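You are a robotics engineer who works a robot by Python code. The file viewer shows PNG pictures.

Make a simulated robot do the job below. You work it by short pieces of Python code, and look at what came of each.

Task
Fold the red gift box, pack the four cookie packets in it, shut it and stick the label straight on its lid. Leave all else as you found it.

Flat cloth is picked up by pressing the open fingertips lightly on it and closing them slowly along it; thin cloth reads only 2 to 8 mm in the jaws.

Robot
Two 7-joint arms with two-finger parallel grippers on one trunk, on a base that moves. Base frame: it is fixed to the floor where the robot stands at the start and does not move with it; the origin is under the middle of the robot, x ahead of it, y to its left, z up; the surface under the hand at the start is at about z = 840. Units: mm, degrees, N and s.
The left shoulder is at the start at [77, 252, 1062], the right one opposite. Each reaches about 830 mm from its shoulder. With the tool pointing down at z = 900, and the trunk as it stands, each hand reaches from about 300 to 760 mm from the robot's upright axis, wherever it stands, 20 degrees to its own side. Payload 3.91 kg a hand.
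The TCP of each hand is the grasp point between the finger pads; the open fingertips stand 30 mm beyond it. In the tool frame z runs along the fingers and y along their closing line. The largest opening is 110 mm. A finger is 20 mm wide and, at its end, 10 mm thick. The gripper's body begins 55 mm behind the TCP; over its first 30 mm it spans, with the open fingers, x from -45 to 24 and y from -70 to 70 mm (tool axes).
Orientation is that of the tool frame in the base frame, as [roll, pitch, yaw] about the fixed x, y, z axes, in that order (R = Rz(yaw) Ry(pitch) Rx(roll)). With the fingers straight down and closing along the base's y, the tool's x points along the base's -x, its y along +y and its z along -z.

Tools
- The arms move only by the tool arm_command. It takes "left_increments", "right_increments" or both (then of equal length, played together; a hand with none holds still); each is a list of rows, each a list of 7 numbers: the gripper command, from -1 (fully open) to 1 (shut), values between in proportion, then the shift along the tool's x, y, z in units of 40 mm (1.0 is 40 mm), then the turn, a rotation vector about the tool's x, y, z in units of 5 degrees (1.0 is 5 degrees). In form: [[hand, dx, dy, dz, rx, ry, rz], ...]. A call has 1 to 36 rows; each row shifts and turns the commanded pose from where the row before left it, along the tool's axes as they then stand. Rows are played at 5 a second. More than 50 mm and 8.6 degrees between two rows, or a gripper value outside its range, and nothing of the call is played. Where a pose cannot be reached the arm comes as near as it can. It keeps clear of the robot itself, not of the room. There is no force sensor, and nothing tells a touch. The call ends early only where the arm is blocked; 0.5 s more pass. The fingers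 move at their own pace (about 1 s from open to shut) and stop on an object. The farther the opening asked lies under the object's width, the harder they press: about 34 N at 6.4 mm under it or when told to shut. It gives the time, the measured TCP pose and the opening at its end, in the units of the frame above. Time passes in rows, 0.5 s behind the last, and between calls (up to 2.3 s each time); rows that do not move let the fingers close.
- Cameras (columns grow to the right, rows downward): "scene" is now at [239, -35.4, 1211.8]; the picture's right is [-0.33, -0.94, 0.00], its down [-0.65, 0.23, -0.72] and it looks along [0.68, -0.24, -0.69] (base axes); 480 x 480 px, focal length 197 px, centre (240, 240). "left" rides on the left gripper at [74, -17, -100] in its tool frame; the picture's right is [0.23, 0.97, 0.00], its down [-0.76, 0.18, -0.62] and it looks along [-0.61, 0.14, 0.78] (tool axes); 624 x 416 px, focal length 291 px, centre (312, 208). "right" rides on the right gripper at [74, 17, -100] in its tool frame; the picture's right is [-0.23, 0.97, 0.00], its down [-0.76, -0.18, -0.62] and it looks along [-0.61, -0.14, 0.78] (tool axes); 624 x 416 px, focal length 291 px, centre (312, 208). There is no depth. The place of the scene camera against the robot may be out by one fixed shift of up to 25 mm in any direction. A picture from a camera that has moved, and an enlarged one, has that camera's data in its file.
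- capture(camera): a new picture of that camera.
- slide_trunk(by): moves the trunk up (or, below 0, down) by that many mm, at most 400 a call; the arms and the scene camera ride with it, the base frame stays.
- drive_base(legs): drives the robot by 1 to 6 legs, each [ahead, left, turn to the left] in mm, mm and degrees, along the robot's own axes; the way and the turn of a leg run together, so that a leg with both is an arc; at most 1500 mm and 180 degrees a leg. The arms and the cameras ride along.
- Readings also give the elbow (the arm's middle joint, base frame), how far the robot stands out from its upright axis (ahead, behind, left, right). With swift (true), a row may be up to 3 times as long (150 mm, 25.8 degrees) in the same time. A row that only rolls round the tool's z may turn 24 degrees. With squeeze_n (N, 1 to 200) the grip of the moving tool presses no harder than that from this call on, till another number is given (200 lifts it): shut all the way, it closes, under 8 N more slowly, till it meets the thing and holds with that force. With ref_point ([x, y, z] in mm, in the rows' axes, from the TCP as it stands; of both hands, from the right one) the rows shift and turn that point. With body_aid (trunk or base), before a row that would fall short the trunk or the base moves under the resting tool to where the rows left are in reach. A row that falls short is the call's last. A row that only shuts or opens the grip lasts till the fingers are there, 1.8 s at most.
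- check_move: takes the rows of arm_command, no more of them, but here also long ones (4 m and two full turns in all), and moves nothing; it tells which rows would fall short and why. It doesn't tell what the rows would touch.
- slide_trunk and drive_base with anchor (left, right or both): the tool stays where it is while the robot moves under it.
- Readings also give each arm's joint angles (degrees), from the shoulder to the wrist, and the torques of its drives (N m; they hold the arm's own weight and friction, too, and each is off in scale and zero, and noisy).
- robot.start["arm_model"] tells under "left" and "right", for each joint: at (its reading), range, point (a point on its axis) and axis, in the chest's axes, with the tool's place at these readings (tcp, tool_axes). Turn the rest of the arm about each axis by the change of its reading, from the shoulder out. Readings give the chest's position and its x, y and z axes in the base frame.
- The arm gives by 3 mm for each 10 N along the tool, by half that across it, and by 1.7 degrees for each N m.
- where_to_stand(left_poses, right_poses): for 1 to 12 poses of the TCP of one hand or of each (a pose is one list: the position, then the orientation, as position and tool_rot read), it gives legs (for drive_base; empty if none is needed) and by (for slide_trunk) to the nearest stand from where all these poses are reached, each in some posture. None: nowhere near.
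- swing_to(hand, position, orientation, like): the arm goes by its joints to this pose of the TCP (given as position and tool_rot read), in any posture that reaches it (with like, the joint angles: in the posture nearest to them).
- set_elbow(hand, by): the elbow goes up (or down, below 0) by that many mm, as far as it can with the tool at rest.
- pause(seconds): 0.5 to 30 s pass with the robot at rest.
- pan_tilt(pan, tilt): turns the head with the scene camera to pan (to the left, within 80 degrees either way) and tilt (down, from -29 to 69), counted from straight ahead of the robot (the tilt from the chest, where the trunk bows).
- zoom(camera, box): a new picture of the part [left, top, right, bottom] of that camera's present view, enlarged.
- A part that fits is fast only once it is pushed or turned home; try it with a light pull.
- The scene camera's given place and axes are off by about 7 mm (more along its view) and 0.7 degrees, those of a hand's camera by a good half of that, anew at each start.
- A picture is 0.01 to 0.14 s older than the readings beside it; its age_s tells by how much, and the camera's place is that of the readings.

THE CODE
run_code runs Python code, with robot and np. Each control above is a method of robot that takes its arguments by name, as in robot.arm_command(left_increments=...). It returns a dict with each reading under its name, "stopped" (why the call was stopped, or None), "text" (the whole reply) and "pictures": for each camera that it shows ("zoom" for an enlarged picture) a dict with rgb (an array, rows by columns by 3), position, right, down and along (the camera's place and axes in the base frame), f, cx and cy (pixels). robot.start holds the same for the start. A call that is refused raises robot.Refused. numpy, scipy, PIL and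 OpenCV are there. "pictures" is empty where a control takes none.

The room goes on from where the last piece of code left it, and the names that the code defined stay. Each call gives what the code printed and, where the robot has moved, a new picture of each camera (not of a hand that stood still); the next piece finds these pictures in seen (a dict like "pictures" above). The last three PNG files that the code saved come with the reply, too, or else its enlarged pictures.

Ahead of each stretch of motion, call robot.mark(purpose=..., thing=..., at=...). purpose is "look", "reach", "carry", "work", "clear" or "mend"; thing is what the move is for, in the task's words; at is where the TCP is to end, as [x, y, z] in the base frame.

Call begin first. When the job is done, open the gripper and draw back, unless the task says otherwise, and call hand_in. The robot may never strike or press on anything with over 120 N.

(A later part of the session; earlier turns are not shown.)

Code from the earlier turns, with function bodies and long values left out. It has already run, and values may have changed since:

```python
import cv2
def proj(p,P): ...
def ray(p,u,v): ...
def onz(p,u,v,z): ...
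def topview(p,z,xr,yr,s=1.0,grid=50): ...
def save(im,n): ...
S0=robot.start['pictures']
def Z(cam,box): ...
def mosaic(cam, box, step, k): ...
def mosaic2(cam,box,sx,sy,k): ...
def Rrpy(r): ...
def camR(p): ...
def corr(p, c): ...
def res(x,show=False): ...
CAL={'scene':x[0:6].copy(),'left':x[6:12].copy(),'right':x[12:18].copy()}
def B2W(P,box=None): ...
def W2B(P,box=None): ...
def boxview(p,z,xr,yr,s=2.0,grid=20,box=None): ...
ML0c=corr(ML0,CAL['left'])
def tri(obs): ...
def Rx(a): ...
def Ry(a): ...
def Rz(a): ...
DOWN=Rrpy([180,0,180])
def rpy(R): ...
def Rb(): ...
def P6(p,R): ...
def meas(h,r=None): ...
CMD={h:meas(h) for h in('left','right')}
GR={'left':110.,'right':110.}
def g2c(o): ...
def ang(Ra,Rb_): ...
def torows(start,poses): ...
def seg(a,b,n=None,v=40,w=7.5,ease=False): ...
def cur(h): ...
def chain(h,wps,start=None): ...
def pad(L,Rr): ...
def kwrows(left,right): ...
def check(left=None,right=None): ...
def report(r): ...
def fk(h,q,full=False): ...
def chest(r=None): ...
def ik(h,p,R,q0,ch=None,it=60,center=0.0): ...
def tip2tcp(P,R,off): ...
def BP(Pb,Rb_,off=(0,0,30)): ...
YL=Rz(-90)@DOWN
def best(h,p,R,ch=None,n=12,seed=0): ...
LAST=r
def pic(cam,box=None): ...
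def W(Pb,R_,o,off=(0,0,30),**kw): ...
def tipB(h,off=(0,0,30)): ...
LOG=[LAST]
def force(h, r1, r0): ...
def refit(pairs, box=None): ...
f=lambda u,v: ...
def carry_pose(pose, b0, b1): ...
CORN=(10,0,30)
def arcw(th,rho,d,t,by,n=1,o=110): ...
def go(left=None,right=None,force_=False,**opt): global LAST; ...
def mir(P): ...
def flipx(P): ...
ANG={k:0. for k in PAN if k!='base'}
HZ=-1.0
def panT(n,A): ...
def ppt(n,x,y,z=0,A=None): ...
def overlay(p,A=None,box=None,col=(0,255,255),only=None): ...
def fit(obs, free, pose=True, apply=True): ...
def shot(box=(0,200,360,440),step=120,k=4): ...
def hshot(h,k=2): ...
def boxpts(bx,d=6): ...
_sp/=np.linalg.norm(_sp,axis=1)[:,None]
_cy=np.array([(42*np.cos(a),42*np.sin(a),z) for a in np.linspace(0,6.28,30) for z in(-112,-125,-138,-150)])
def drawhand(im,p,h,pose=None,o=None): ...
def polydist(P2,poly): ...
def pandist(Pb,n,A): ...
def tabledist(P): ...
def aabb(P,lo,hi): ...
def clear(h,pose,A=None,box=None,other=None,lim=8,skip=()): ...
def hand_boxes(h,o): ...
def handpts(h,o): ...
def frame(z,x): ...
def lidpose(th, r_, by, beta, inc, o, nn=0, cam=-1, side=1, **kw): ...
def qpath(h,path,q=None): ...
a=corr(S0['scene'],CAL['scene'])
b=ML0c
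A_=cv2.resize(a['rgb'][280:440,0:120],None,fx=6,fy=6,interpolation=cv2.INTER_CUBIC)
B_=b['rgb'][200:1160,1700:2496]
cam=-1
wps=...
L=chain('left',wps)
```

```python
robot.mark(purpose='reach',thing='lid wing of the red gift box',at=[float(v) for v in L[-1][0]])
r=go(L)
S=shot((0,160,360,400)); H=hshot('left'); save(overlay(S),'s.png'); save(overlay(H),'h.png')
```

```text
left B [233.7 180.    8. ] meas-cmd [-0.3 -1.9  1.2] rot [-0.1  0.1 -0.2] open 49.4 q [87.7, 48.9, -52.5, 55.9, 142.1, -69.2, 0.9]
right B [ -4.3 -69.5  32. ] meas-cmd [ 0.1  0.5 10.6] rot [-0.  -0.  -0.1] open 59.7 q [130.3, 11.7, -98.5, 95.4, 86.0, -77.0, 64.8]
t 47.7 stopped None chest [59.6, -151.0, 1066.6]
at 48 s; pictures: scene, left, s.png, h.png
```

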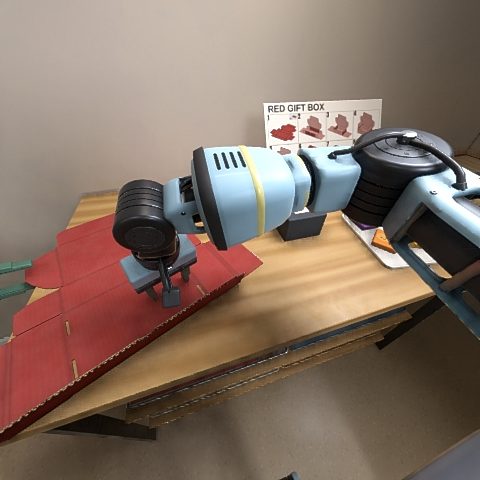

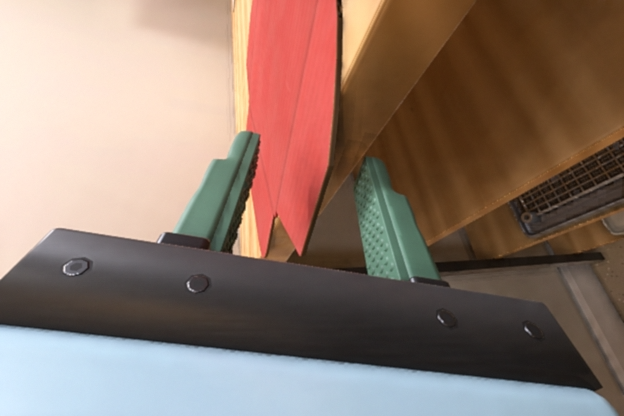

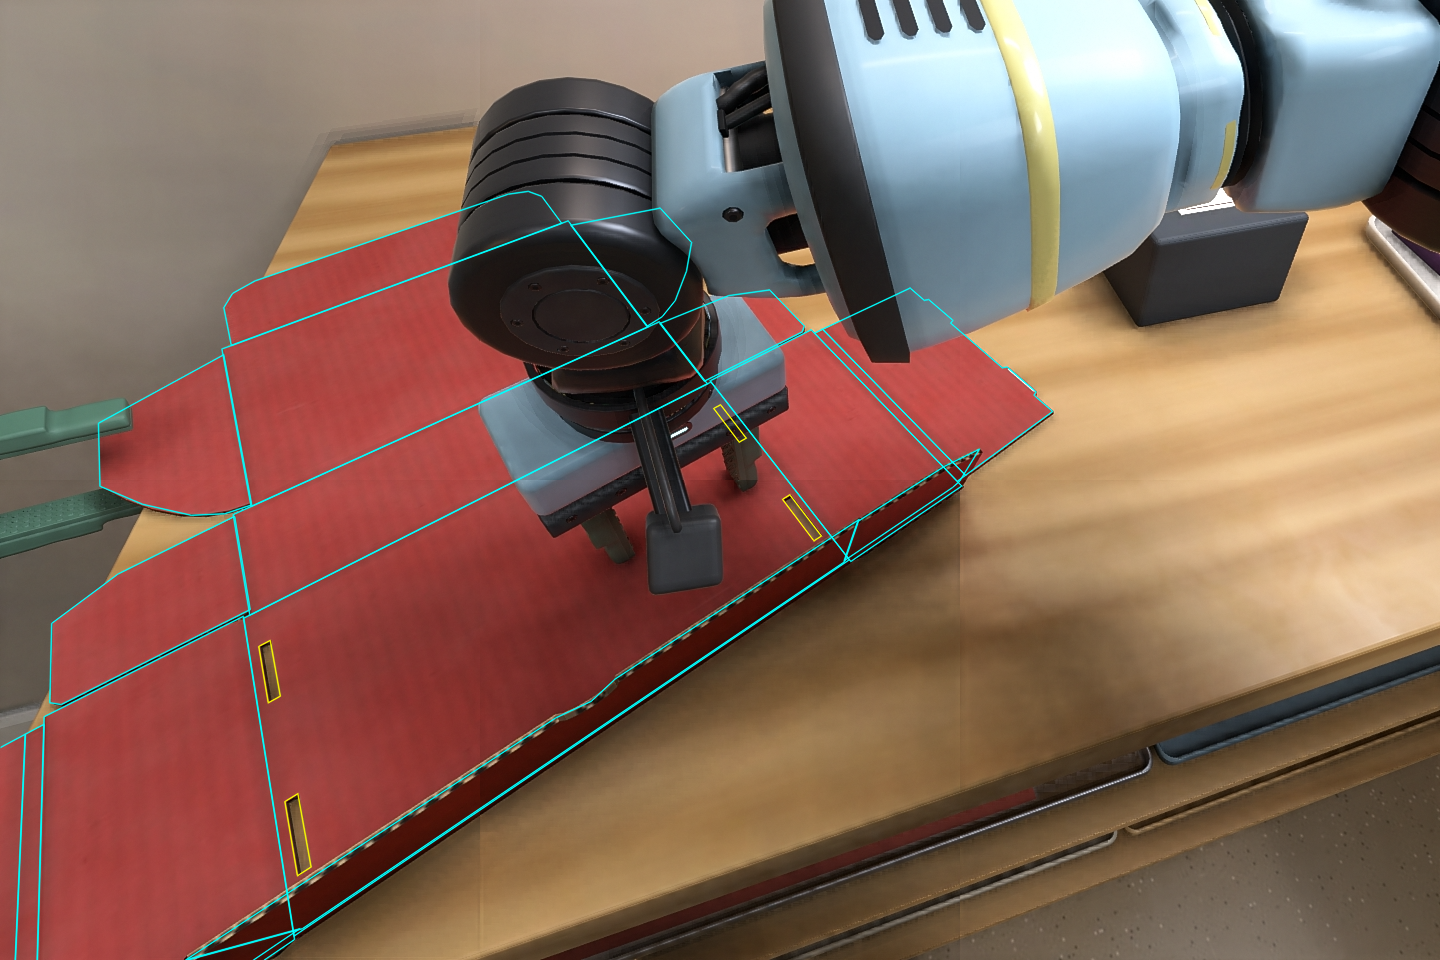

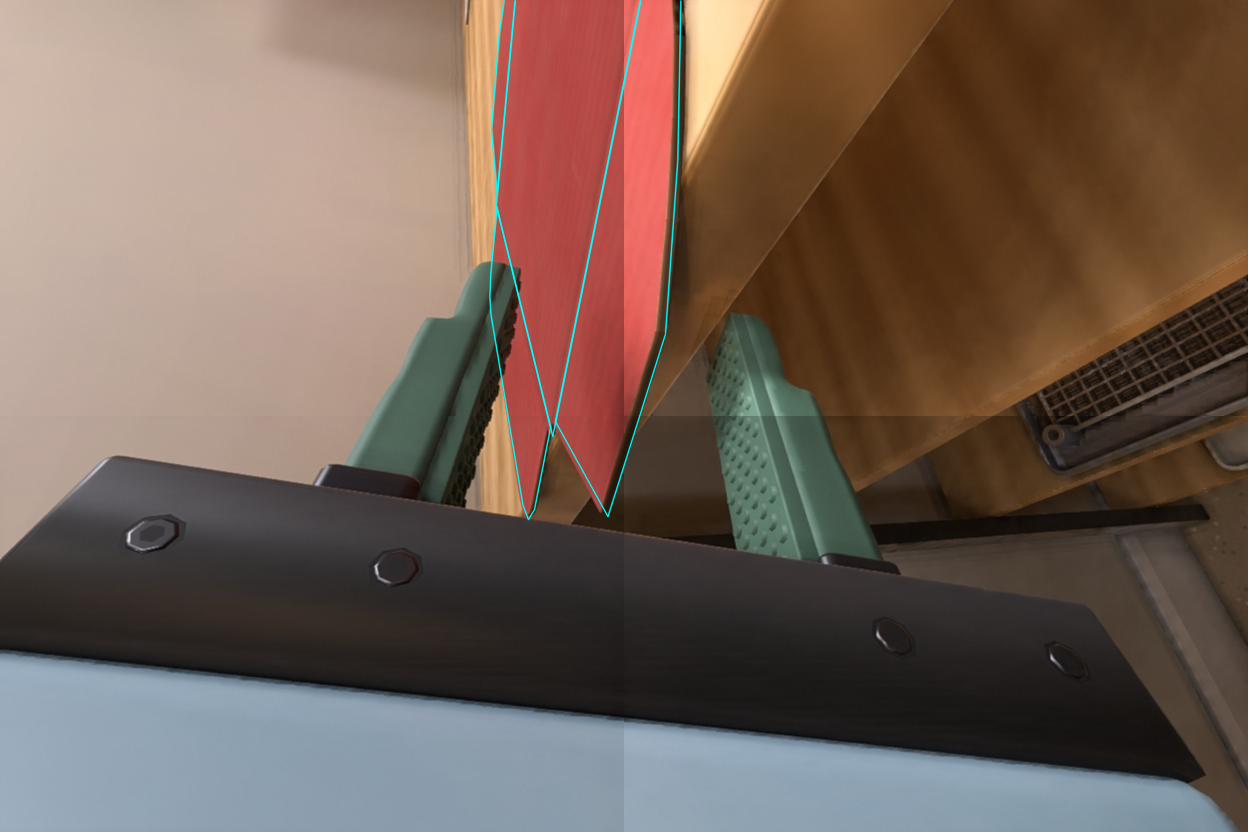

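```python
prm=[(5,155,153,0,15,32),(12,155,151,0,13,20),(19,155,146,0,10,16),(26,153,136,0,7,16),(33,150,122,0,3,16),(40,146,108,0,0,16)]
L=chain('left',[lidpose(*a,0,cam,w=8.4) for a in prm])
robot.mark(purpose='work',thing='back wall of the red gift box',at=[float(v) for v in L[-1][0]])
r=go(L)
ANG['K']=38
S=shot((0,120,360,360)); H=hshot('left'); save(overlay(S),'s.png'); save(overlay(H),'h.png')
```

```text
STOPPED stopped in row 5 (left hand): the arm was blocked; the commanded pose is now the measured one  z of: [170.0, -190.0]
trunk travel left (down, up): [-319.0, 196.0]
robot x, y, heading: [2.3, -150.8, -0.1]
stands out: [665.0, 313.0, 581.0, 350.0]
chest position: [61.1, -151.9, 1067.0]
chest axes: [[0.8424, 0.0, -0.5389], [0.0001, 1.0, 0.0002], [0.5389, -0.0002, 0.8424]]
head pan, tilt: [-19.4, 43.7]
stopped in row 5 (left hand): the arm was blocked; the commanded pose is now the measured one
left B [220.3 173.5  61.2] meas-cmd [ 29.5  35.5 -31.6] rot [ 1.  19.1  5. ] open 16.8 q [81.4, 52.9, -42.8, 69.5, 143.1, -61.0, -15.2]
right B [ -3.6 -69.9  34. ] meas-cmd [ 0.8  0.1 12.6] rot [ 0.2  0.1 -0.3] open 59.7 q [130.4, 11.8, -98.2, 95.4, 86.2, -77.4, 64.9]
t 49.1 stopped stopped in row 5 (left hand): the arm was blocked; the commanded pose is now the measured one chest [61.1, -151.9, 1067.0]
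at 49 s; pictures: scene, left, s.png, h.png
```

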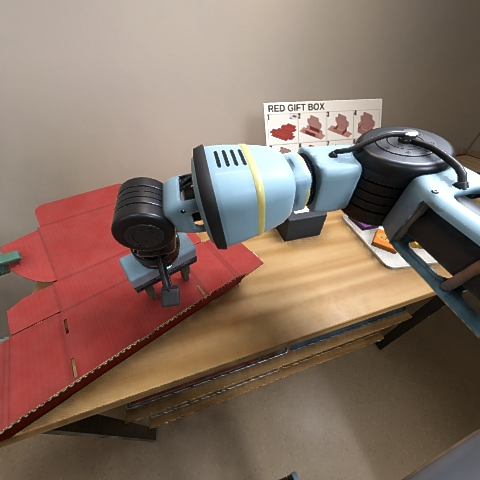

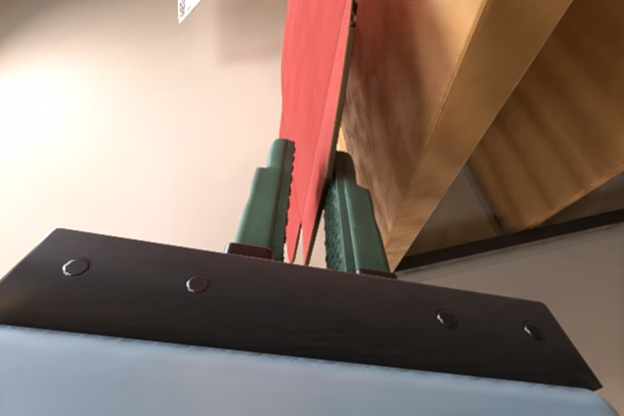

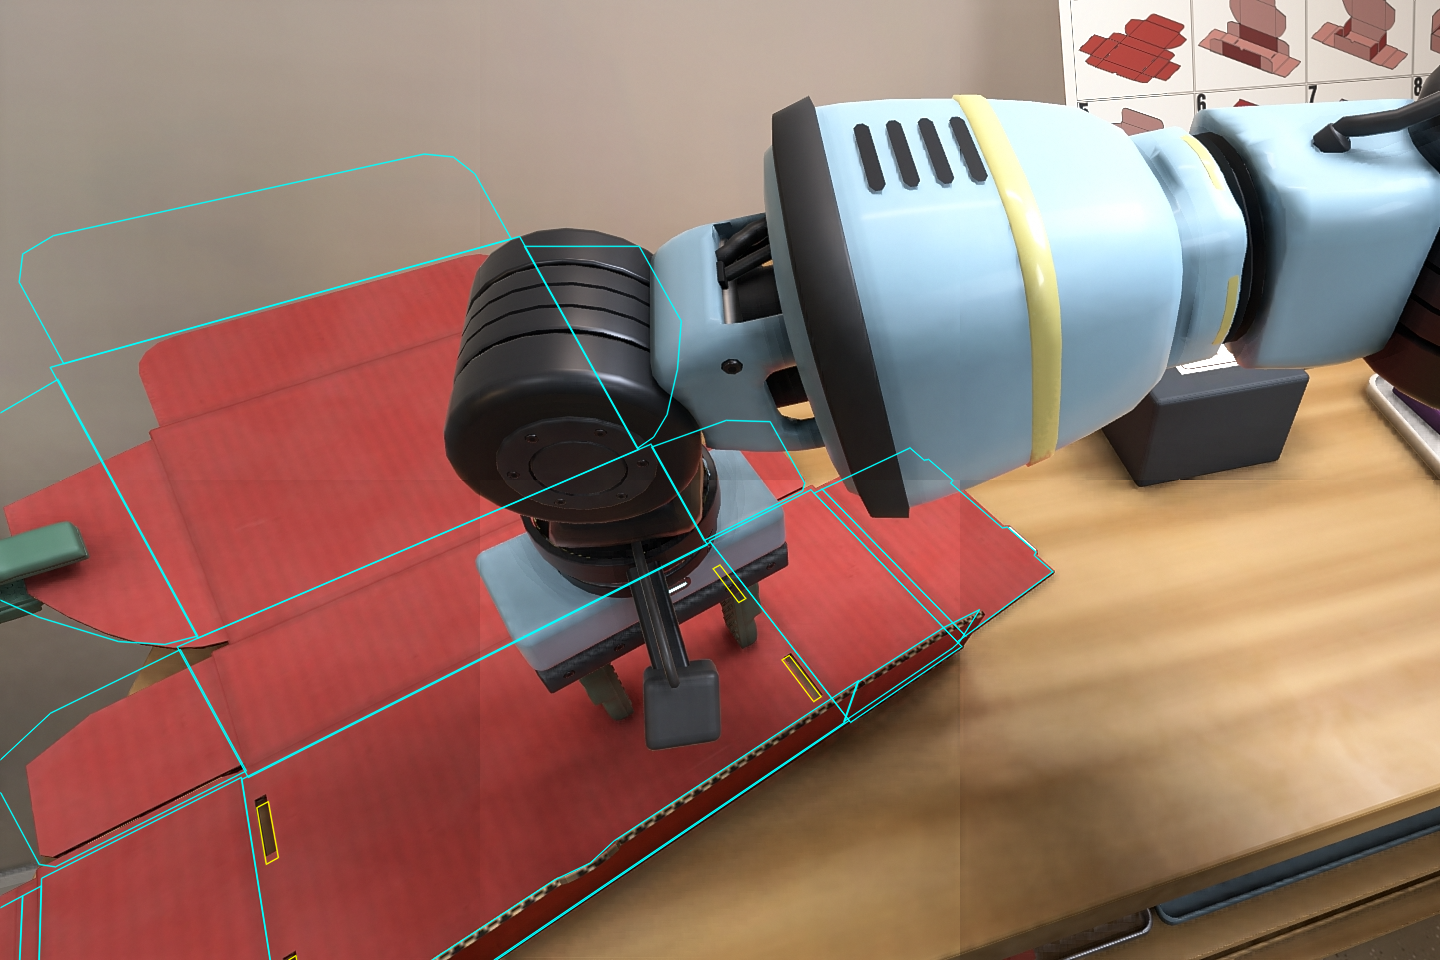

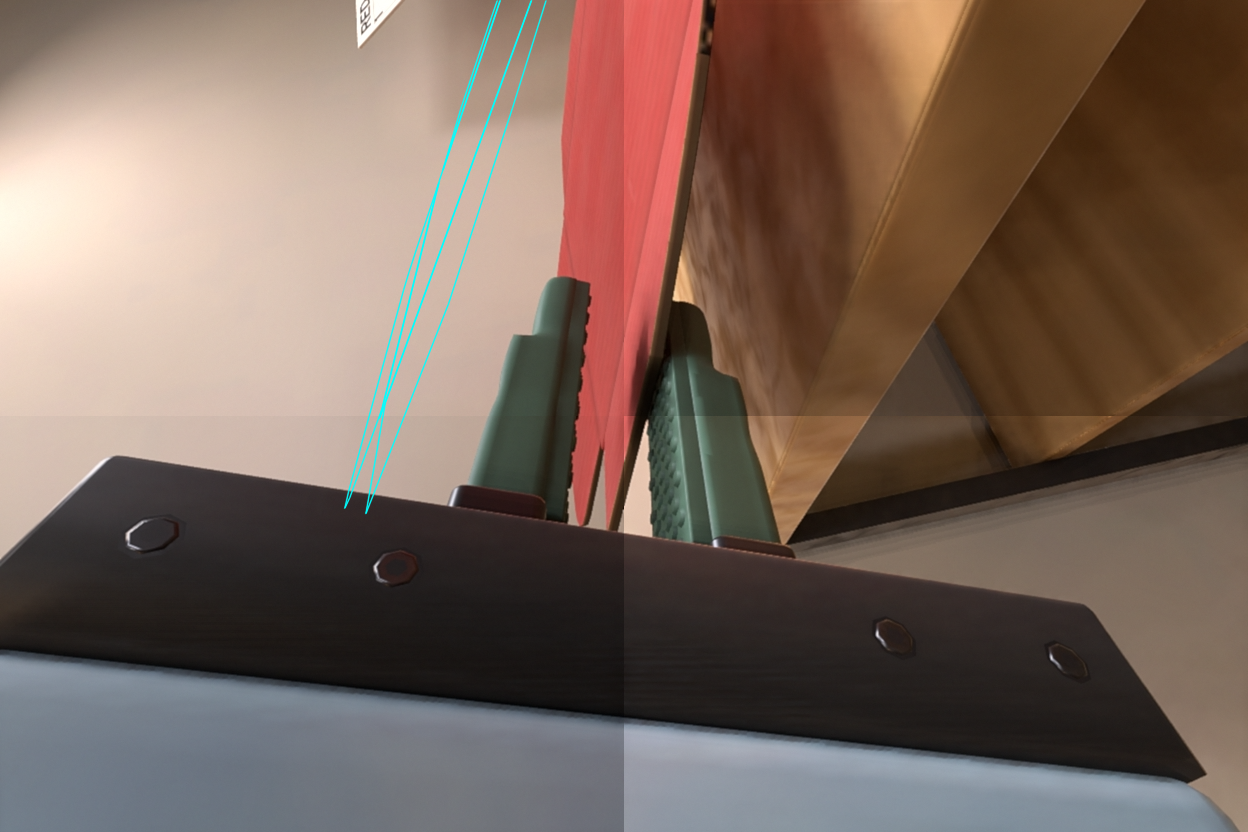

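```python
print(r['text'][:700])
Lplan=L
CMD['left']=meas('left'); GR['left']=16
ANG.update(K=20,lid=0,WL=2)
fit([(S,'lid',305,112.4,149,431),(S,'K',151.5,120.5,211,651),(S,'WL',276.4,175.7,4,509),(S,'KL',133.8,195,26,766),(S,'KL',146.4,169.5,90,713),(S,'F',-151.8,-120.5,858,684),(S,'IR',-73.1,-274.1,1054,571),(S,'base',58.1,114.5,267,795)],['K','lid','WL','KL'],apply=False)
print('now',clear('left',cur('left'),lim=20))
for a,w in zip(prm,Lplan): print(a[0],clear('left',w,dict(ANG,K=a[0]),lim=15))
print(len(Lplan), LOG[-2]['left_joint torques'],LOG[-1]['left_joint torques'],LOG[-2]['right_joint torques'],LOG[-1]['right_joint torques'],LOG[-2]['left_elbow'])
q=np.array(LOG[-2]['left_joint angles'])
for p,R,o in Lplan:
    q,e,m=ik('left',p,R,q,it=20); print(q.round())
```

```text
clock: 49.1
left_position: [639.7, 176.4, 903.5]
left_tool_rot: [-98.8, 22.4, -159.6]
left_opening: 16.8
left_joint angles: [81.4, 52.9, -42.8, 69.5, 143.1, -61.0, -15.2]
left_joint torques: [25.24, 6.43, 6.42, 4.52, 1.2, -0.17, -0.11]
left_elbow: [257.7, 354.5, 930.6]
right_position: [512.5, -128.9, 876.3]
right_tool_rot: [179.8, 12.0, -160.3]
right_opening: 59.7
right_joint angles: [130.4, 11.8, -98.2, 95.4, 86.2, -77.4, 64.9]
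right_joint torques: [15.72, 0.92, 6.49, -0.72, -0.29, 0.25, 0.1]
right_elbow: [405.6, -441.1, 1096.9]
left joints allow a turn about the tool's z of: [170.0, -190.0]
trunk travel left (down, up): [-319.0, 196.0]
robot x, y, heading: [2.3, -150.8, -0.1]
stands out: [
dpose [ 1.6  0.4 -0.5] {'K': 16.5, 'lid': 2.8, 'WL': 7.8, 'KL': 0.5} res mm [0.3 0.9 0.5 0.1 0.2 1.5 1.1 1.1]
now {'tip-WL': 0.0, 'fing-WL': 0.0}
5 {'tip-WL': 10.6, 'tip-table': 10.5, 'fing-WL': 11.0}
12 {'tip-WL': 5.0, 'fing-WL': 5.0}
19 {'tip-WL': 3.9, 'fing-WL': 3.4}
26 {'tip-WL': 4.9, 'fing-WL': 3.8}
33 {'tip-lid': 11.4, 'tip-WL': 6.2, 'fing-WL': 5.7}
40 {'tip-lid': 6.3, 'tip-WL': 6.0, 'fing-WL': 4.5}
6 [25.8, 6.26, 5.13, 3.28, 0.96, -0.21, 0.08] [25.24, 6.43, 6.42, 4.52, 1.2, -0.17, -0.11] [9.45, -0.37, 2.56, -0.48, 0.56, -0.18, 0.14] [15.72, 0.92, 6.49, -0.72, -0.29, 0.25, 0.1] [281.2, 335.4, 936.6]
[ 87.  51. -51.  60. 142. -67.  -2.]
[ 85.  52. -49.  64. 142. -64.  -7.]
[ 83.  53. -46.  67. 144. -62. -13.]
[ 81.  53. -43.  71. 145. -60. -19.]
[ 79.  52. -40.  74. 146. -60. -26.]
[ 78.  51. -38.  77. 147. -59. -32.]
at 49 s; pictures: none, as the robot has not moved
```

```python
CMD['right']=meas('right')
robot.mark(purpose='look',thing='room beside the left arm',at=[float(v) for v in CMD['left'][0]])
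r=robot.pan_tilt(pan=35,tilt=43.7); LAST=r
print(r['text'][-400:])
```

```text
1, -77.3, 64.8]
right_joint torques: [15.51, 0.11, 6.5, -1.18, -0.15, 0.17, 0.1]
right_elbow: [405.6, -441.1, 1096.9]
trunk travel left (down, up): [-319.0, 196.0]
robot x, y, heading: [2.3, -150.7, -0.1]
stands out: [666.0, 313.0, 581.0, 350.0]
chest position: [61.0, -151.6, 1067.2]
chest axes: [[0.8425, 0.0001, -0.5387], [0.0, 1.0, 0.0001], [0.5387, -0.0001, 0.8425]]
head pan, tilt: [35.1, 43.7]
at 51 s; pictures: scene
```

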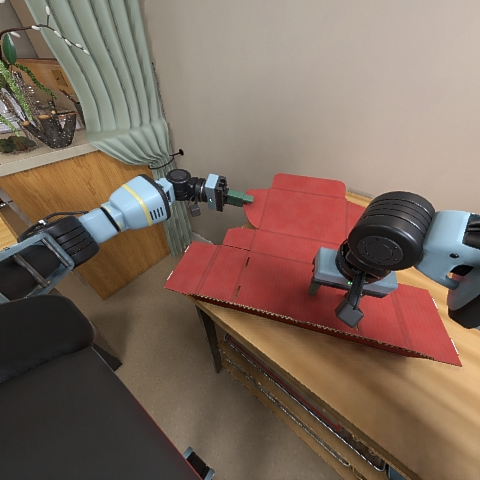

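```python
S=shot((0,140,300,440),150,4); save(overlay(S,dict(ANG,K=16.5,lid=2.8,WL=7.8)),'s.png')
```

```text
at 51 s; pictures: s.png
```

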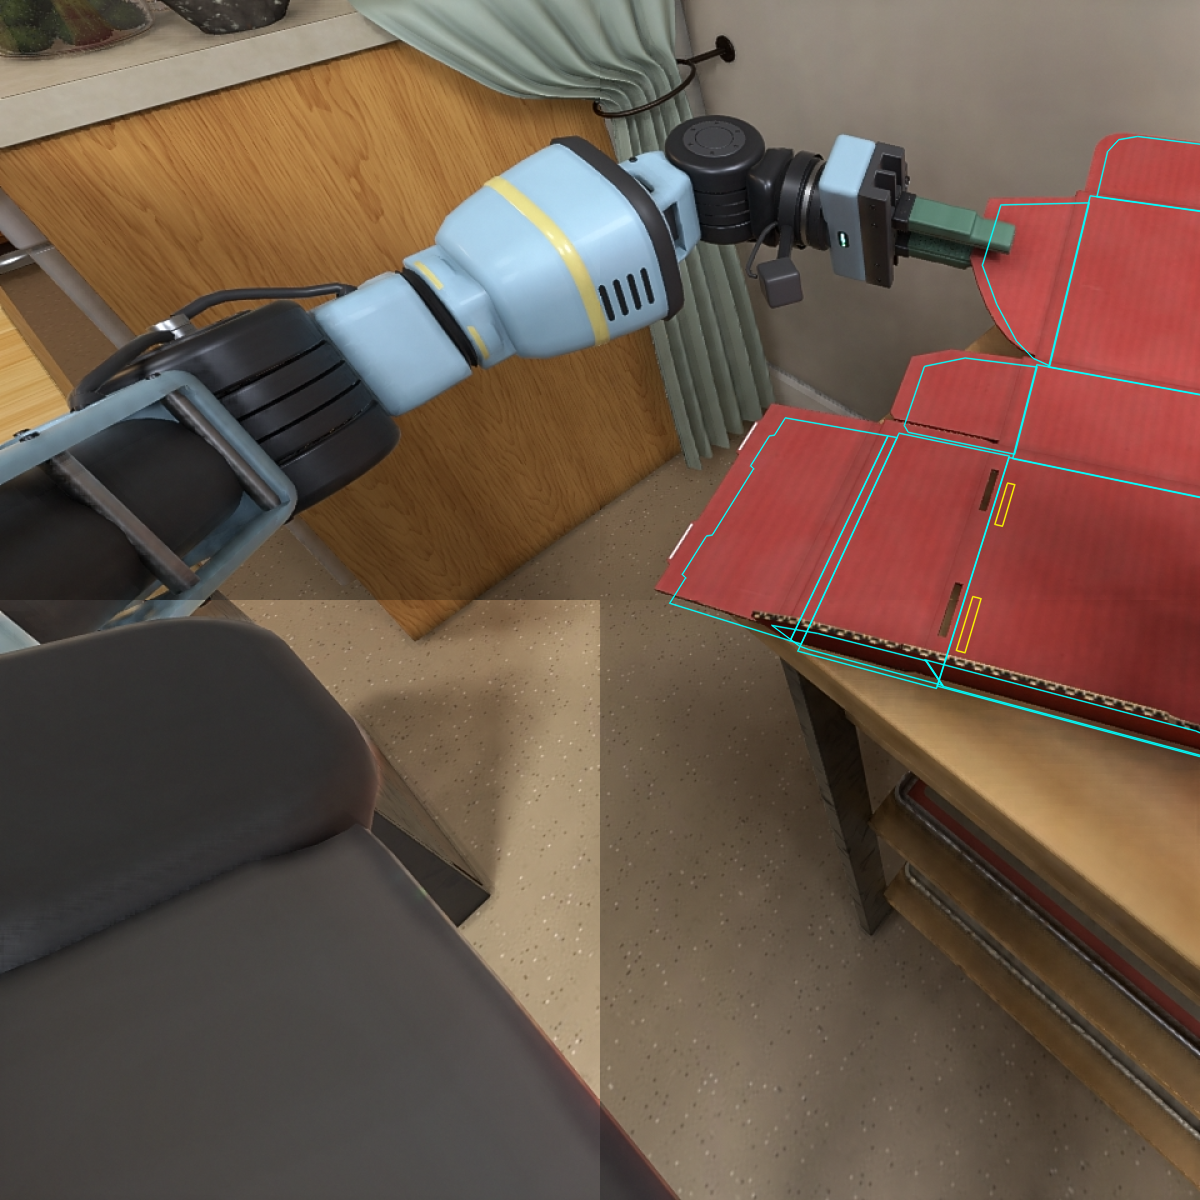

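```python
print('floor corner',onz(S,490,893,0),onz(S,457,926,0),'wood wall corner',onz(S,417,640,0))
P0=onz(S,490,893,0)
im=S['rgb'].copy()
for z in range(0,1200,100):
    u=proj(S,P0+[0,0,z]); cv2.circle(im,(int(u[0]),int(u[1])),4,(0,255,0),-1); cv2.putText(im,str(z),(int(u[0])+6,int(u[1])),0,0.5,(0,255,0),1)
q=np.array(LAST['left_joint angles']); _,_,pts,_=fk('left',q,True); c,C=chest()
for P in pts:
    u=proj(S,c+C@P); print((c+C@P).round(),u.round()); cv2.circle(im,(int(np.clip(u[0],-1e4,1e4)),int(np.clip(u[1],-1e4,1e4))),5,(255,0,255),-1)
save(im,'s.png')
a=pic('scene',[0,170,100,270]); save(a['rgb'],'a.png')
for z in (700,750,800,850,900): print(z,onz(S,80,410,z).round(),onz(S,0,290,z).round())
```

```text
floor corner [121.4  600.46   0.  ] [ 75.09 600.26   0.  ] wood wall corner [ 259.99 1047.67    0.  ]
[  78.   30. 1056.] [-1266.  2201.]
[  78.  100. 1056.] [-1053.  1413.]
[ 123.  180. 1017.] [-254.  803.]
[256. 353. 930.] [268. 424.]
[357. 370. 921.] [452. 325.]
[565. 349. 931.] [737. 183.]
[587. 299. 923.] [809. 201.]
700 [185. 873. 700.] [ 199. 1175.  700.]
750 [189. 779. 750.] [ 202. 1052.  750.]
800 [194. 685. 800.] [205. 928. 800.]
850 [198. 592. 850.] [208. 805. 850.]
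900 [203. 498. 900.] [211. 682. 900.]
at 51 s; pictures: s.png, a.png
```

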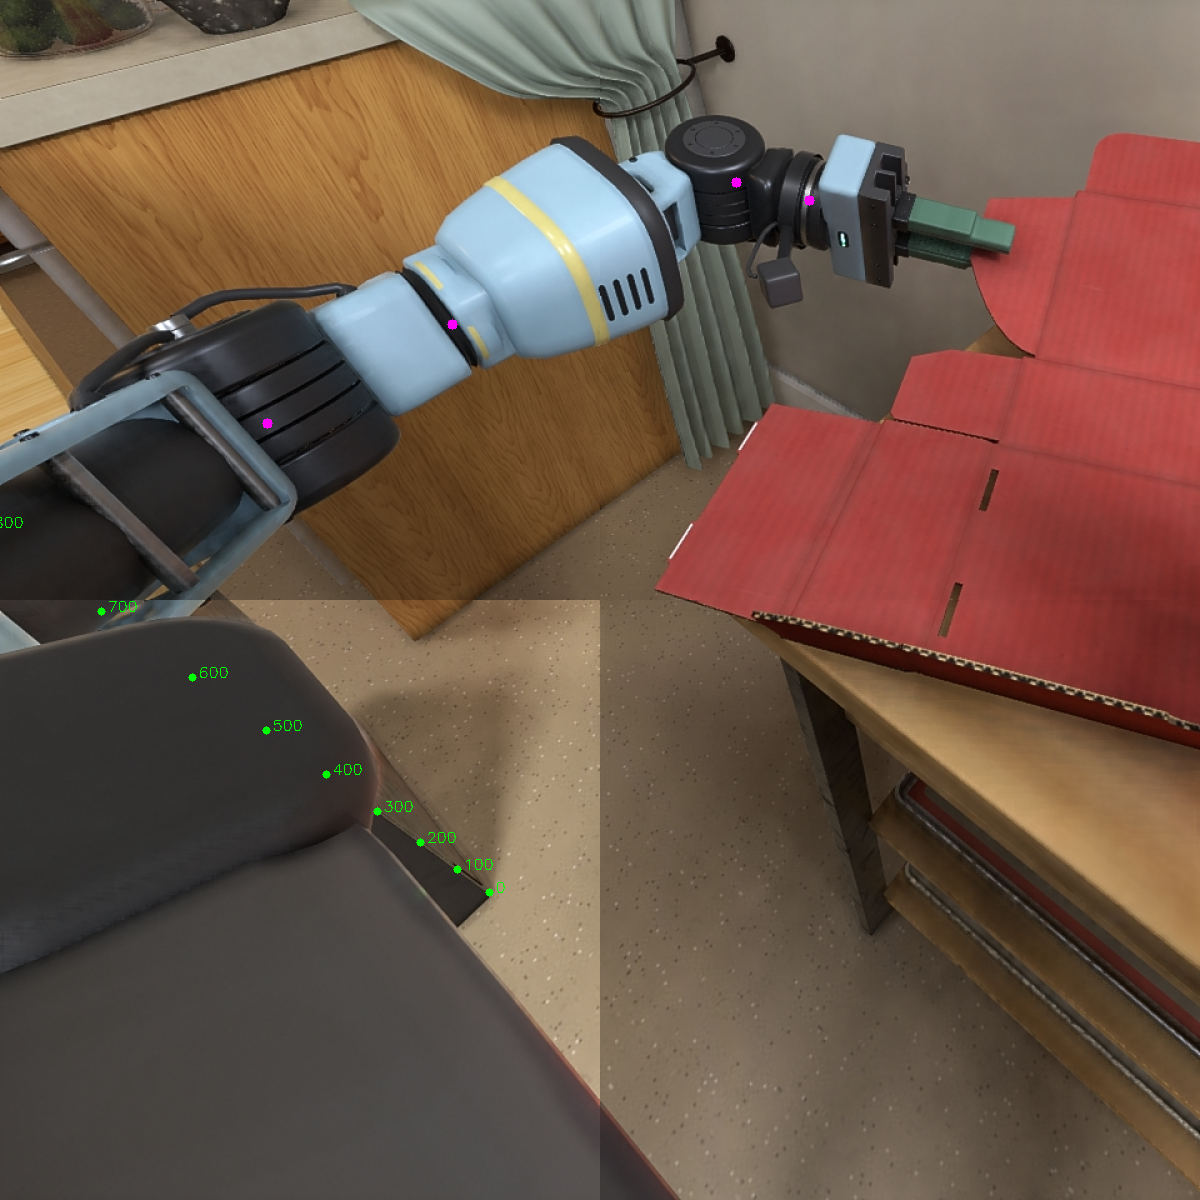

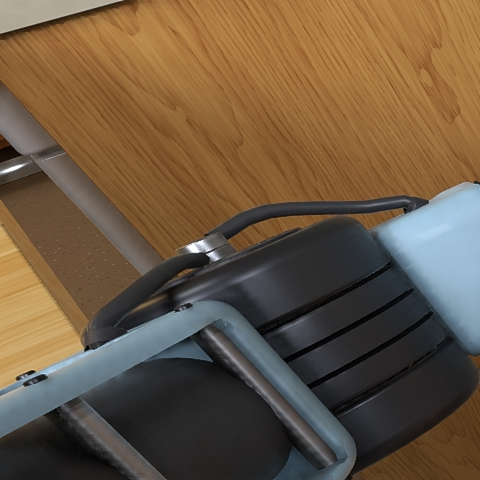

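```python
r=robot.pan_tilt(pan=-19.4,tilt=43.7); LAST=r
_go2=go
def go(left=None,right=None,**opt):
    r=_go2(left,right,**opt)
    if r is not None and r['stopped']:
        for h in('left','right'): CMD[h]=meas(h)
    return r
Rr=chain('right',[W([-8,-70,-10],Ry(-12)@DOWN,60,CORN,n=2)])
prm=[(24,154,140,0,8,16),(33,150,124,0,4,16),(42,146,108,0,1,16)]
L=[cur('left')]+chain('left',[lidpose(*a,0,cam,v=12,w=4.5) for a in prm]); print(len(L))
robot.mark(purpose='work',thing='back wall of the red gift box',at=[float(v) for v in L[-1][0]])
r=go(L,Rr)
ANG.update(K=38,lid=3,WL=3)
S=shot((0,120,360,360)); H=hshot('left'); save(overlay(S),'s.png'); save(overlay(H),'h.png')
```

```text
8
STOPPED stopped in row 5 (left hand): the arm was blocked; the commanded pose is now the measured one  z of: [110.0, -230.0]
trunk travel left (down, up): [-318.0, 196.0]
robot x, y, heading: [2.2, -150.9, -0.1]
stands out: [666.0, 312.0, 580.0, 350.0]
chest position: [61.5, -153.3, 1067.9]
chest axes: [[0.842, 0.0005, -0.5394], [0.0001, 1.0, 0.0012], [0.5394, -0.001, 0.842]]
head pan, tilt: [-19.3, 43.7]
stopped in row 5 (left hand): the arm was blocked; the commanded pose is now the measured one
left B [218.3 167.6  74. ] meas-cmd [ 31.2  29.7 -23.1] rot [ 0.1 16.3  3.9] open 16.8 q [81.1, 52.8, -41.2, 71.0, 142.9, -60.6, -18.1]
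right B [ -3.5 -69.7  34.1] meas-cmd [ 1.   0.3 12.7] rot [ 0.5 -0.5 -0.5] open 59.8 q [130.2, 11.8, -97.8, 95.7, 85.4, -77.5, 65.5]
t 53.6 stopped stopped in row 5 (left hand): the arm was blocked; the commanded pose is now the measured one chest [61.5, -153.3, 1067.9]
at 54 s; pictures: scene, left, s.png, h.png
```

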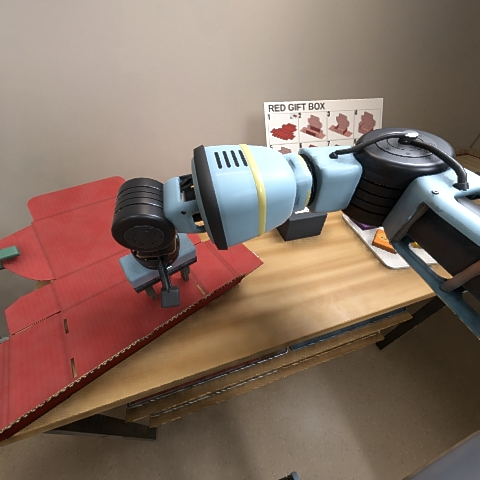

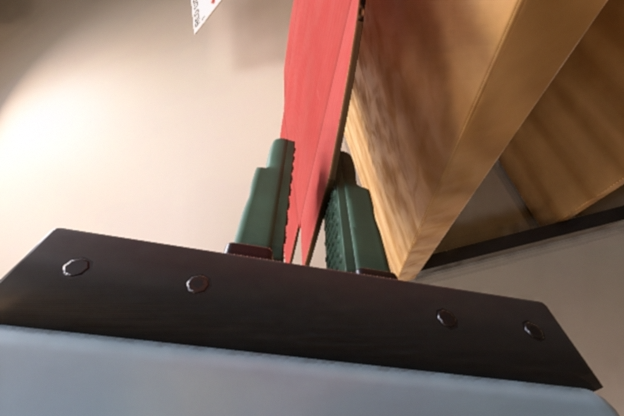

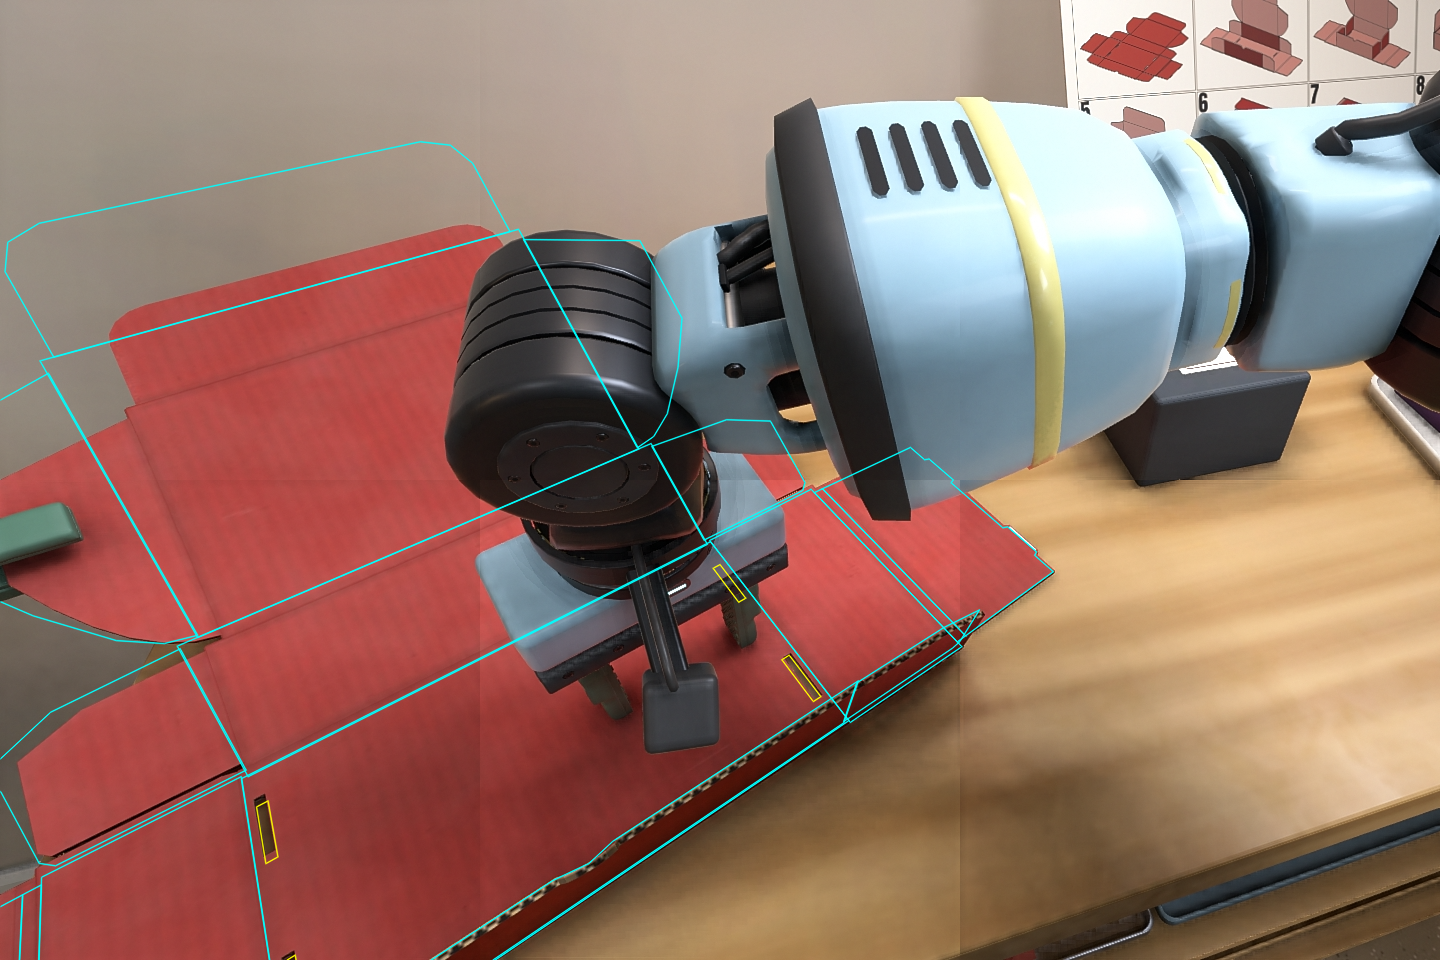

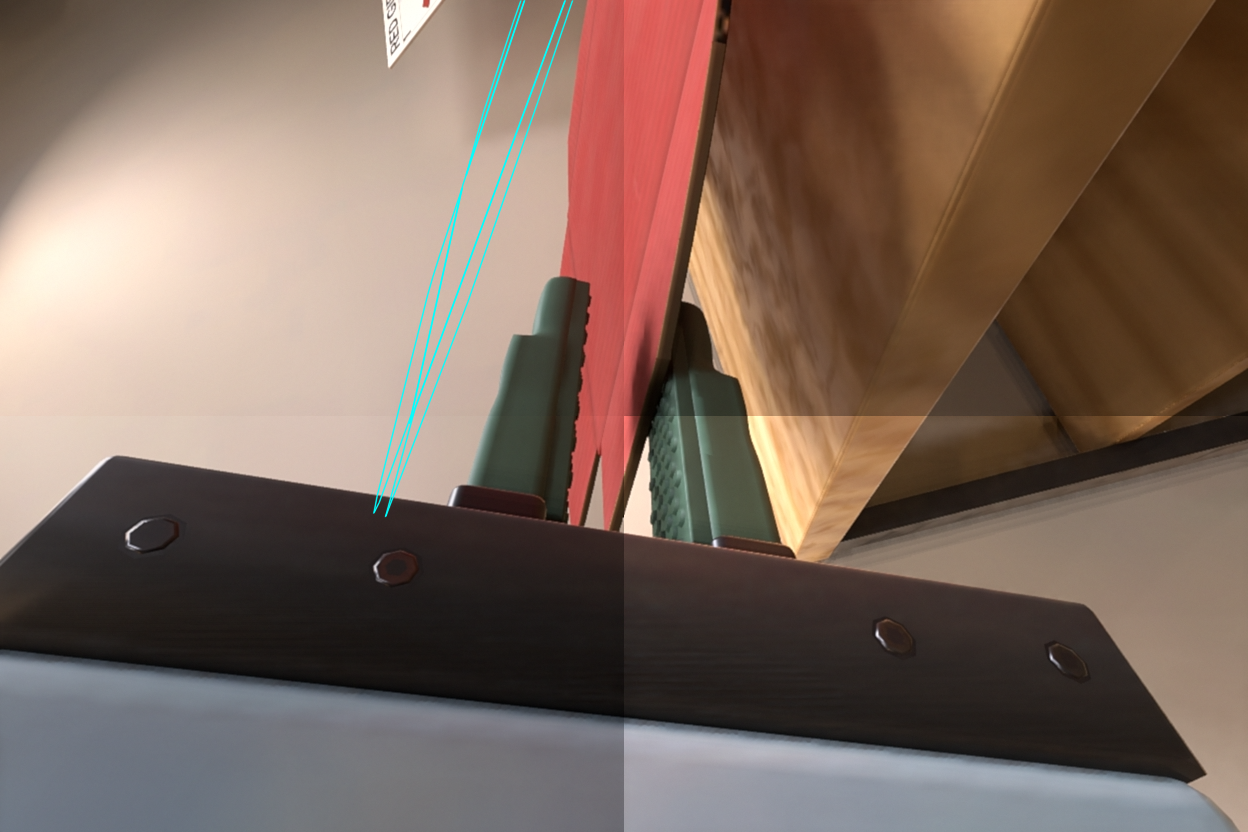

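```python
print(LOG[-1]['left_joint torques'],LOG[-1]['right_joint torques'])
Rr=chain('right',[W([-8,-70,-8],Ry(-12)@DOWN,60,CORN,n=2)])
L=[cur('left')]+chain('left',[lidpose(29,152,136,0,7,16,0,cam,n=1)])
robot.mark(purpose='work',thing='back wall of the red gift box',at=[float(v) for v in L[-1][0]])
r=go(L,Rr)
print(LOG[-1]['left_joint torques'],LOG[-1]['right_joint torques'])
a=pic('left',[200,80,440,240]); save(a['rgb'],'a.png')
```

```text
[18.29, 5.61, 6.36, 4.66, 1.29, -0.22, 0.02] [14.71, 0.71, 7.01, -1.71, -0.35, 0.18, -0.05]
STOPPED stopped in row 2 (left hand): the arm was blocked; the commanded pose is now the measured one f: [110.0, -230.0]
trunk travel left (down, up): [-319.0, 196.0]
robot x, y, heading: [2.7, -151.0, -0.2]
stands out: [664.0, 311.0, 581.0, 350.0]
chest position: [64.6, -153.7, 1066.9]
chest axes: [[0.8413, -0.0004, -0.5406], [0.0019, 1.0, 0.0021], [0.5406, -0.0028, 0.8413]]
head pan, tilt: [-19.3, 43.7]
stopped in row 2 (left hand): the arm was blocked; the commanded pose is now the measured one
left B [216.2 164.2  77.7] meas-cmd [ 6.  -1.6  1.8] rot [0.4 0.8 0.2] open 16.8 q [80.4, 53.3, -40.4, 72.8, 142.7, -59.7, -18.8]
right B [ -3.1 -71.   34.8] meas-cmd [ 1.4 -1.  11.4] rot [ 0.4 -0.1 -0.4] open 59.7 q [130.0, 11.6, -97.4, 95.7, 85.6, -78.0, 65.3]
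t 54.7 stopped stopped in row 2 (left hand): the arm was blocked; the commanded pose is now the measured one chest [64.6, -153.7, 1066.9]
[17.75, 9.65, 5.79, 5.42, 1.21, -0.22, 0.06] [15.53, 0.62, 6.88, -1.4, -0.38, 0.32, -0.03]
at 55 s; pictures: scene, left, a.png
```

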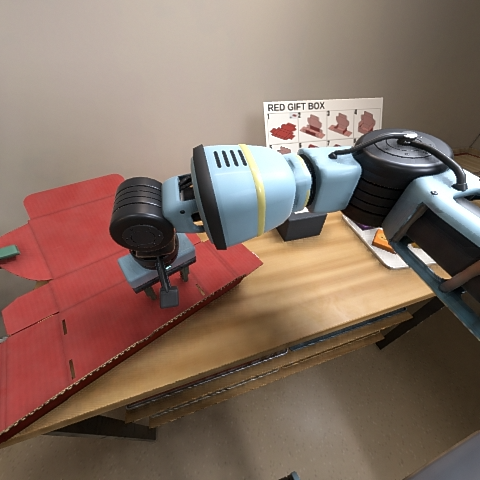

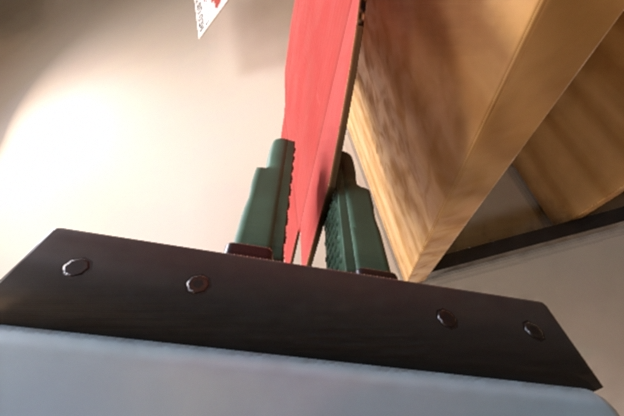

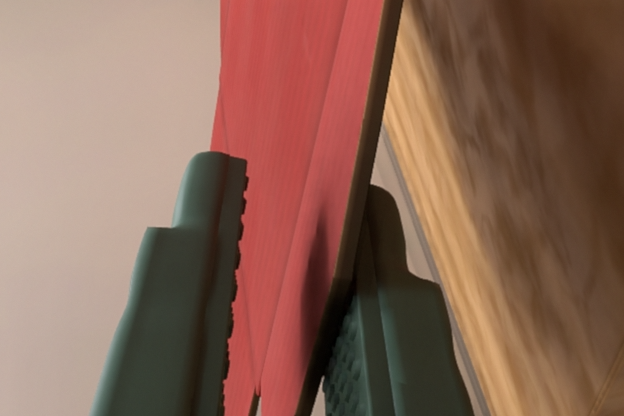

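```python
print(LOG[-1]['left_elbow'])
robot.mark(purpose='mend',thing='left elbow clear of the furniture',at=[float(v) for v in CMD['left'][0]])
r=robot.set_elbow(hand='left',by=130); LAST=r
print(r['text'])
```

```text
[253.8, 357.6, 928.4]
clock: 56.1
left_position: [637.2, 166.8, 920.6]
left_tool_rot: [-97.5, 28.4, -160.0]
left_opening: 16.8
left_joint angles: [95.6, 59.4, -68.0, 72.8, 163.4, -54.6, -30.4]
left_joint torques: [24.41, 4.55, 7.38, 2.59, 1.01, -0.41, 0.06]
left_elbow: [259.2, 373.6, 975.8]
left hand out of reach, approached as far as the arm can: row 1
right_position: [511.5, -127.3, 878.2]
right_tool_rot: [179.6, 12.4, -160.2]
right_opening: 59.7
right_joint angles: [129.9, 11.6, -97.3, 95.7, 85.5, -77.8, 65.2]
right_joint torques: [16.03, 1.18, 6.94, -1.49, -0.21, -0.25, 0.08]
right_elbow: [405.4, -440.9, 1093.3]
trunk travel left (down, up): [-319.0, 196.0]
robot x, y, heading: [2.8, -150.8, -0.2]
stands out: [663.0, 313.0, 595.0, 348.0]
chest position: [61.0, -150.7, 1066.5]
chest axes: [[0.8424, -0.0016, -0.5389], [0.0018, 1.0, -0.0001], [0.5389, -0.0008, 0.8424]]
head pan, tilt: [-19.3, 43.7]
at 56 s; pictures: scene
```

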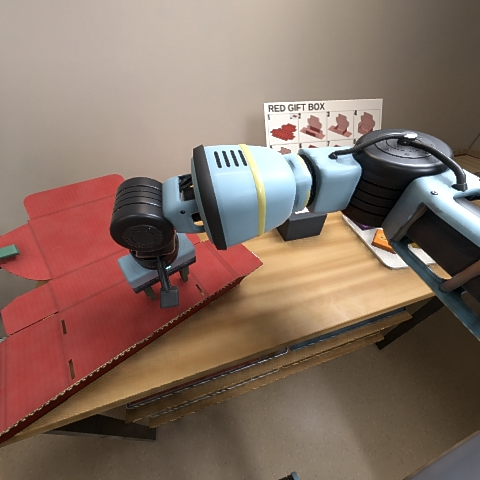

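```python
S35=S35 if 'S35' in globals() else None
robot.mark(purpose='look',thing='furniture beside the left elbow',at=[float(v) for v in CMD['left'][0]])
r=robot.pan_tilt(pan=78,tilt=40); LAST=r
S78=shot((0,0,480,480),160,3); save(S78['rgb'],'s.png'); print(S78['position'])
```

```text
[ 164.83  -39.36 1219.14]
at 58 s; pictures: scene, s.png
```

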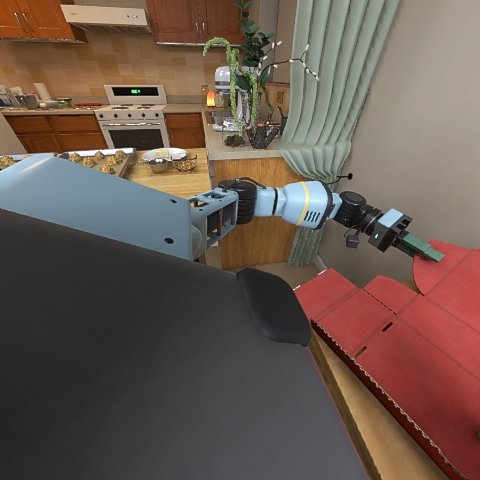

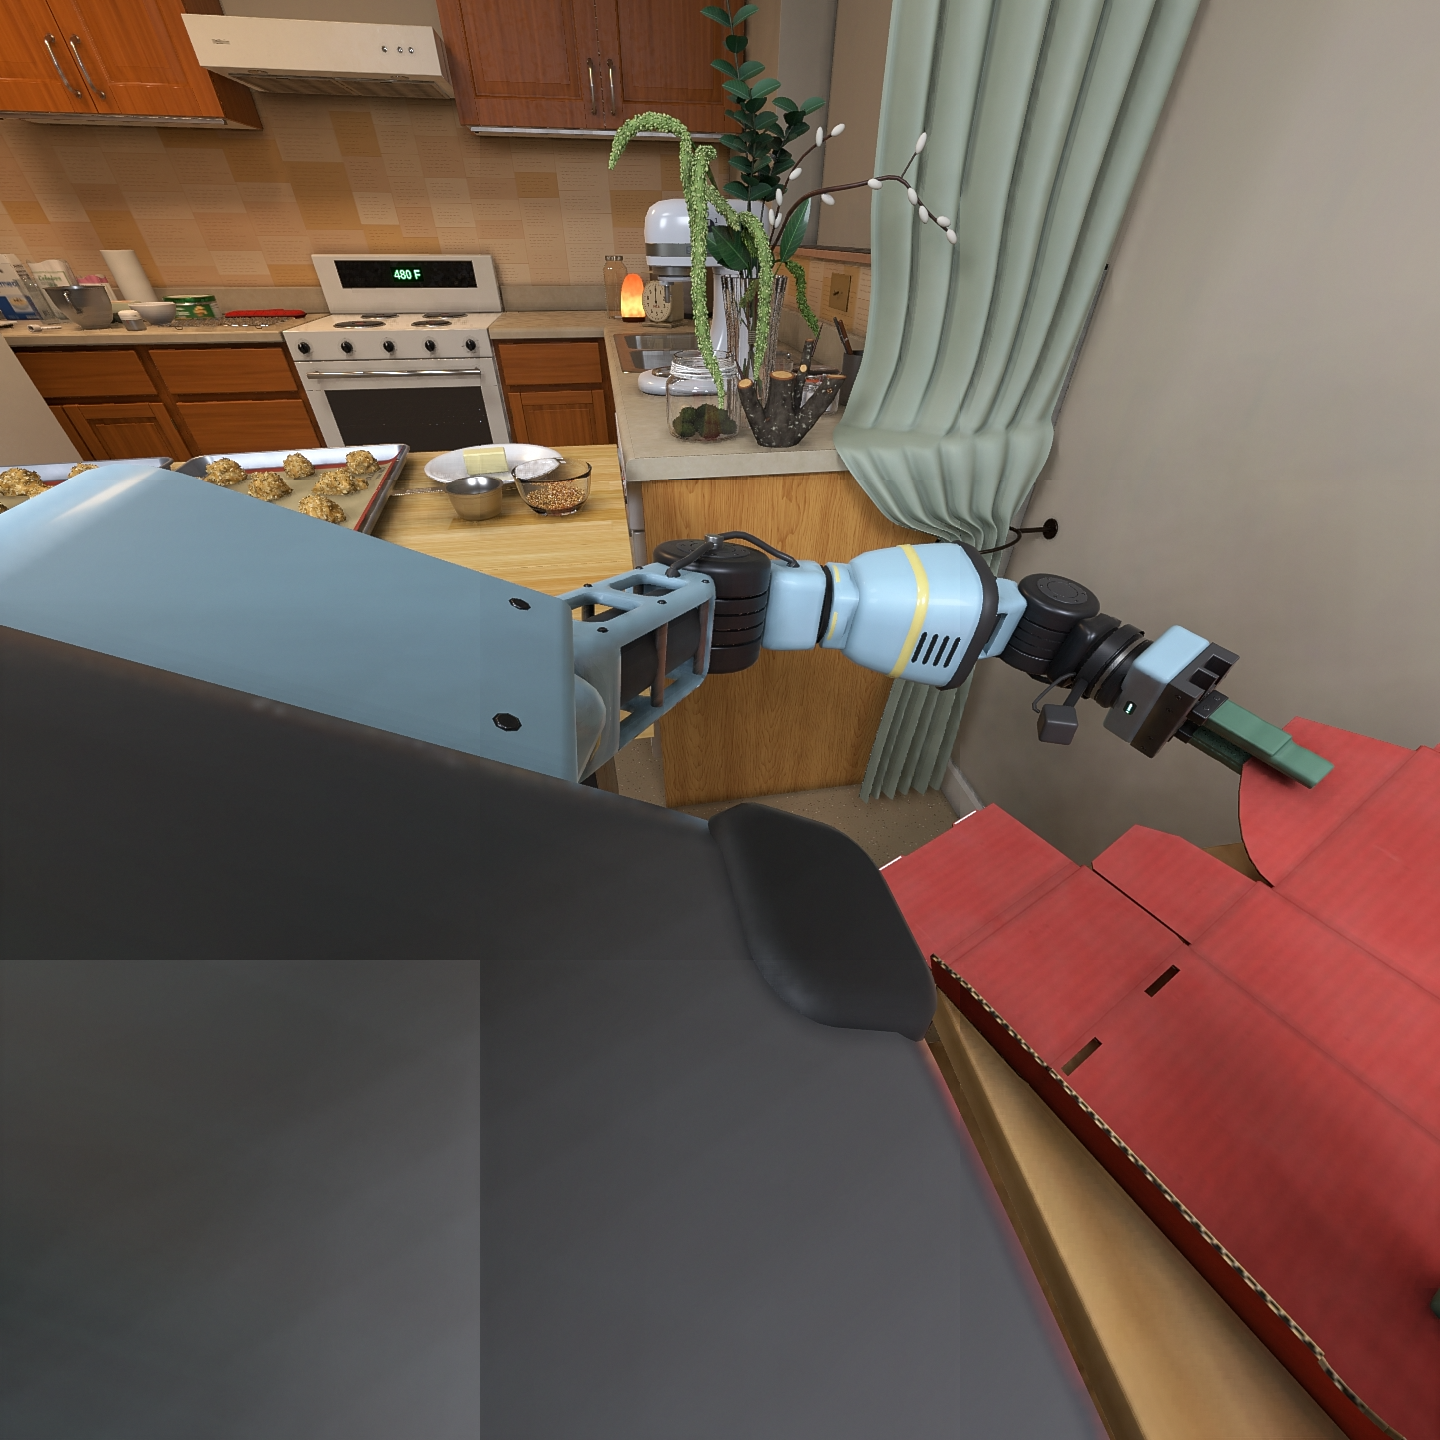

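```python
z=pic('scene',[180,170,260,270]); save(z['rgb'],'a.png')
for zz in (850,880,900,920): print(zz,onz(S78,620,446,zz).round(),onz(S78,633,565,zz).round(),onz(S78,648,705,zz).round(),onz(S78,654,736,zz-35).round())
```

```text
850 [ 232. 1359.  850.] [205. 756. 850.] [191. 431. 850.] [194. 423. 815.]
880 [ 227. 1245.  880.] [202. 691. 880.] [189. 393. 880.] [191. 389. 845.]
900 [ 223. 1169.  900.] [200. 648. 900.] [187. 368. 900.] [190. 366. 865.]
920 [ 219. 1094.  920.] [198. 605. 920.] [186. 342. 920.] [189. 343. 885.]
at 58 s; pictures: a.png
```

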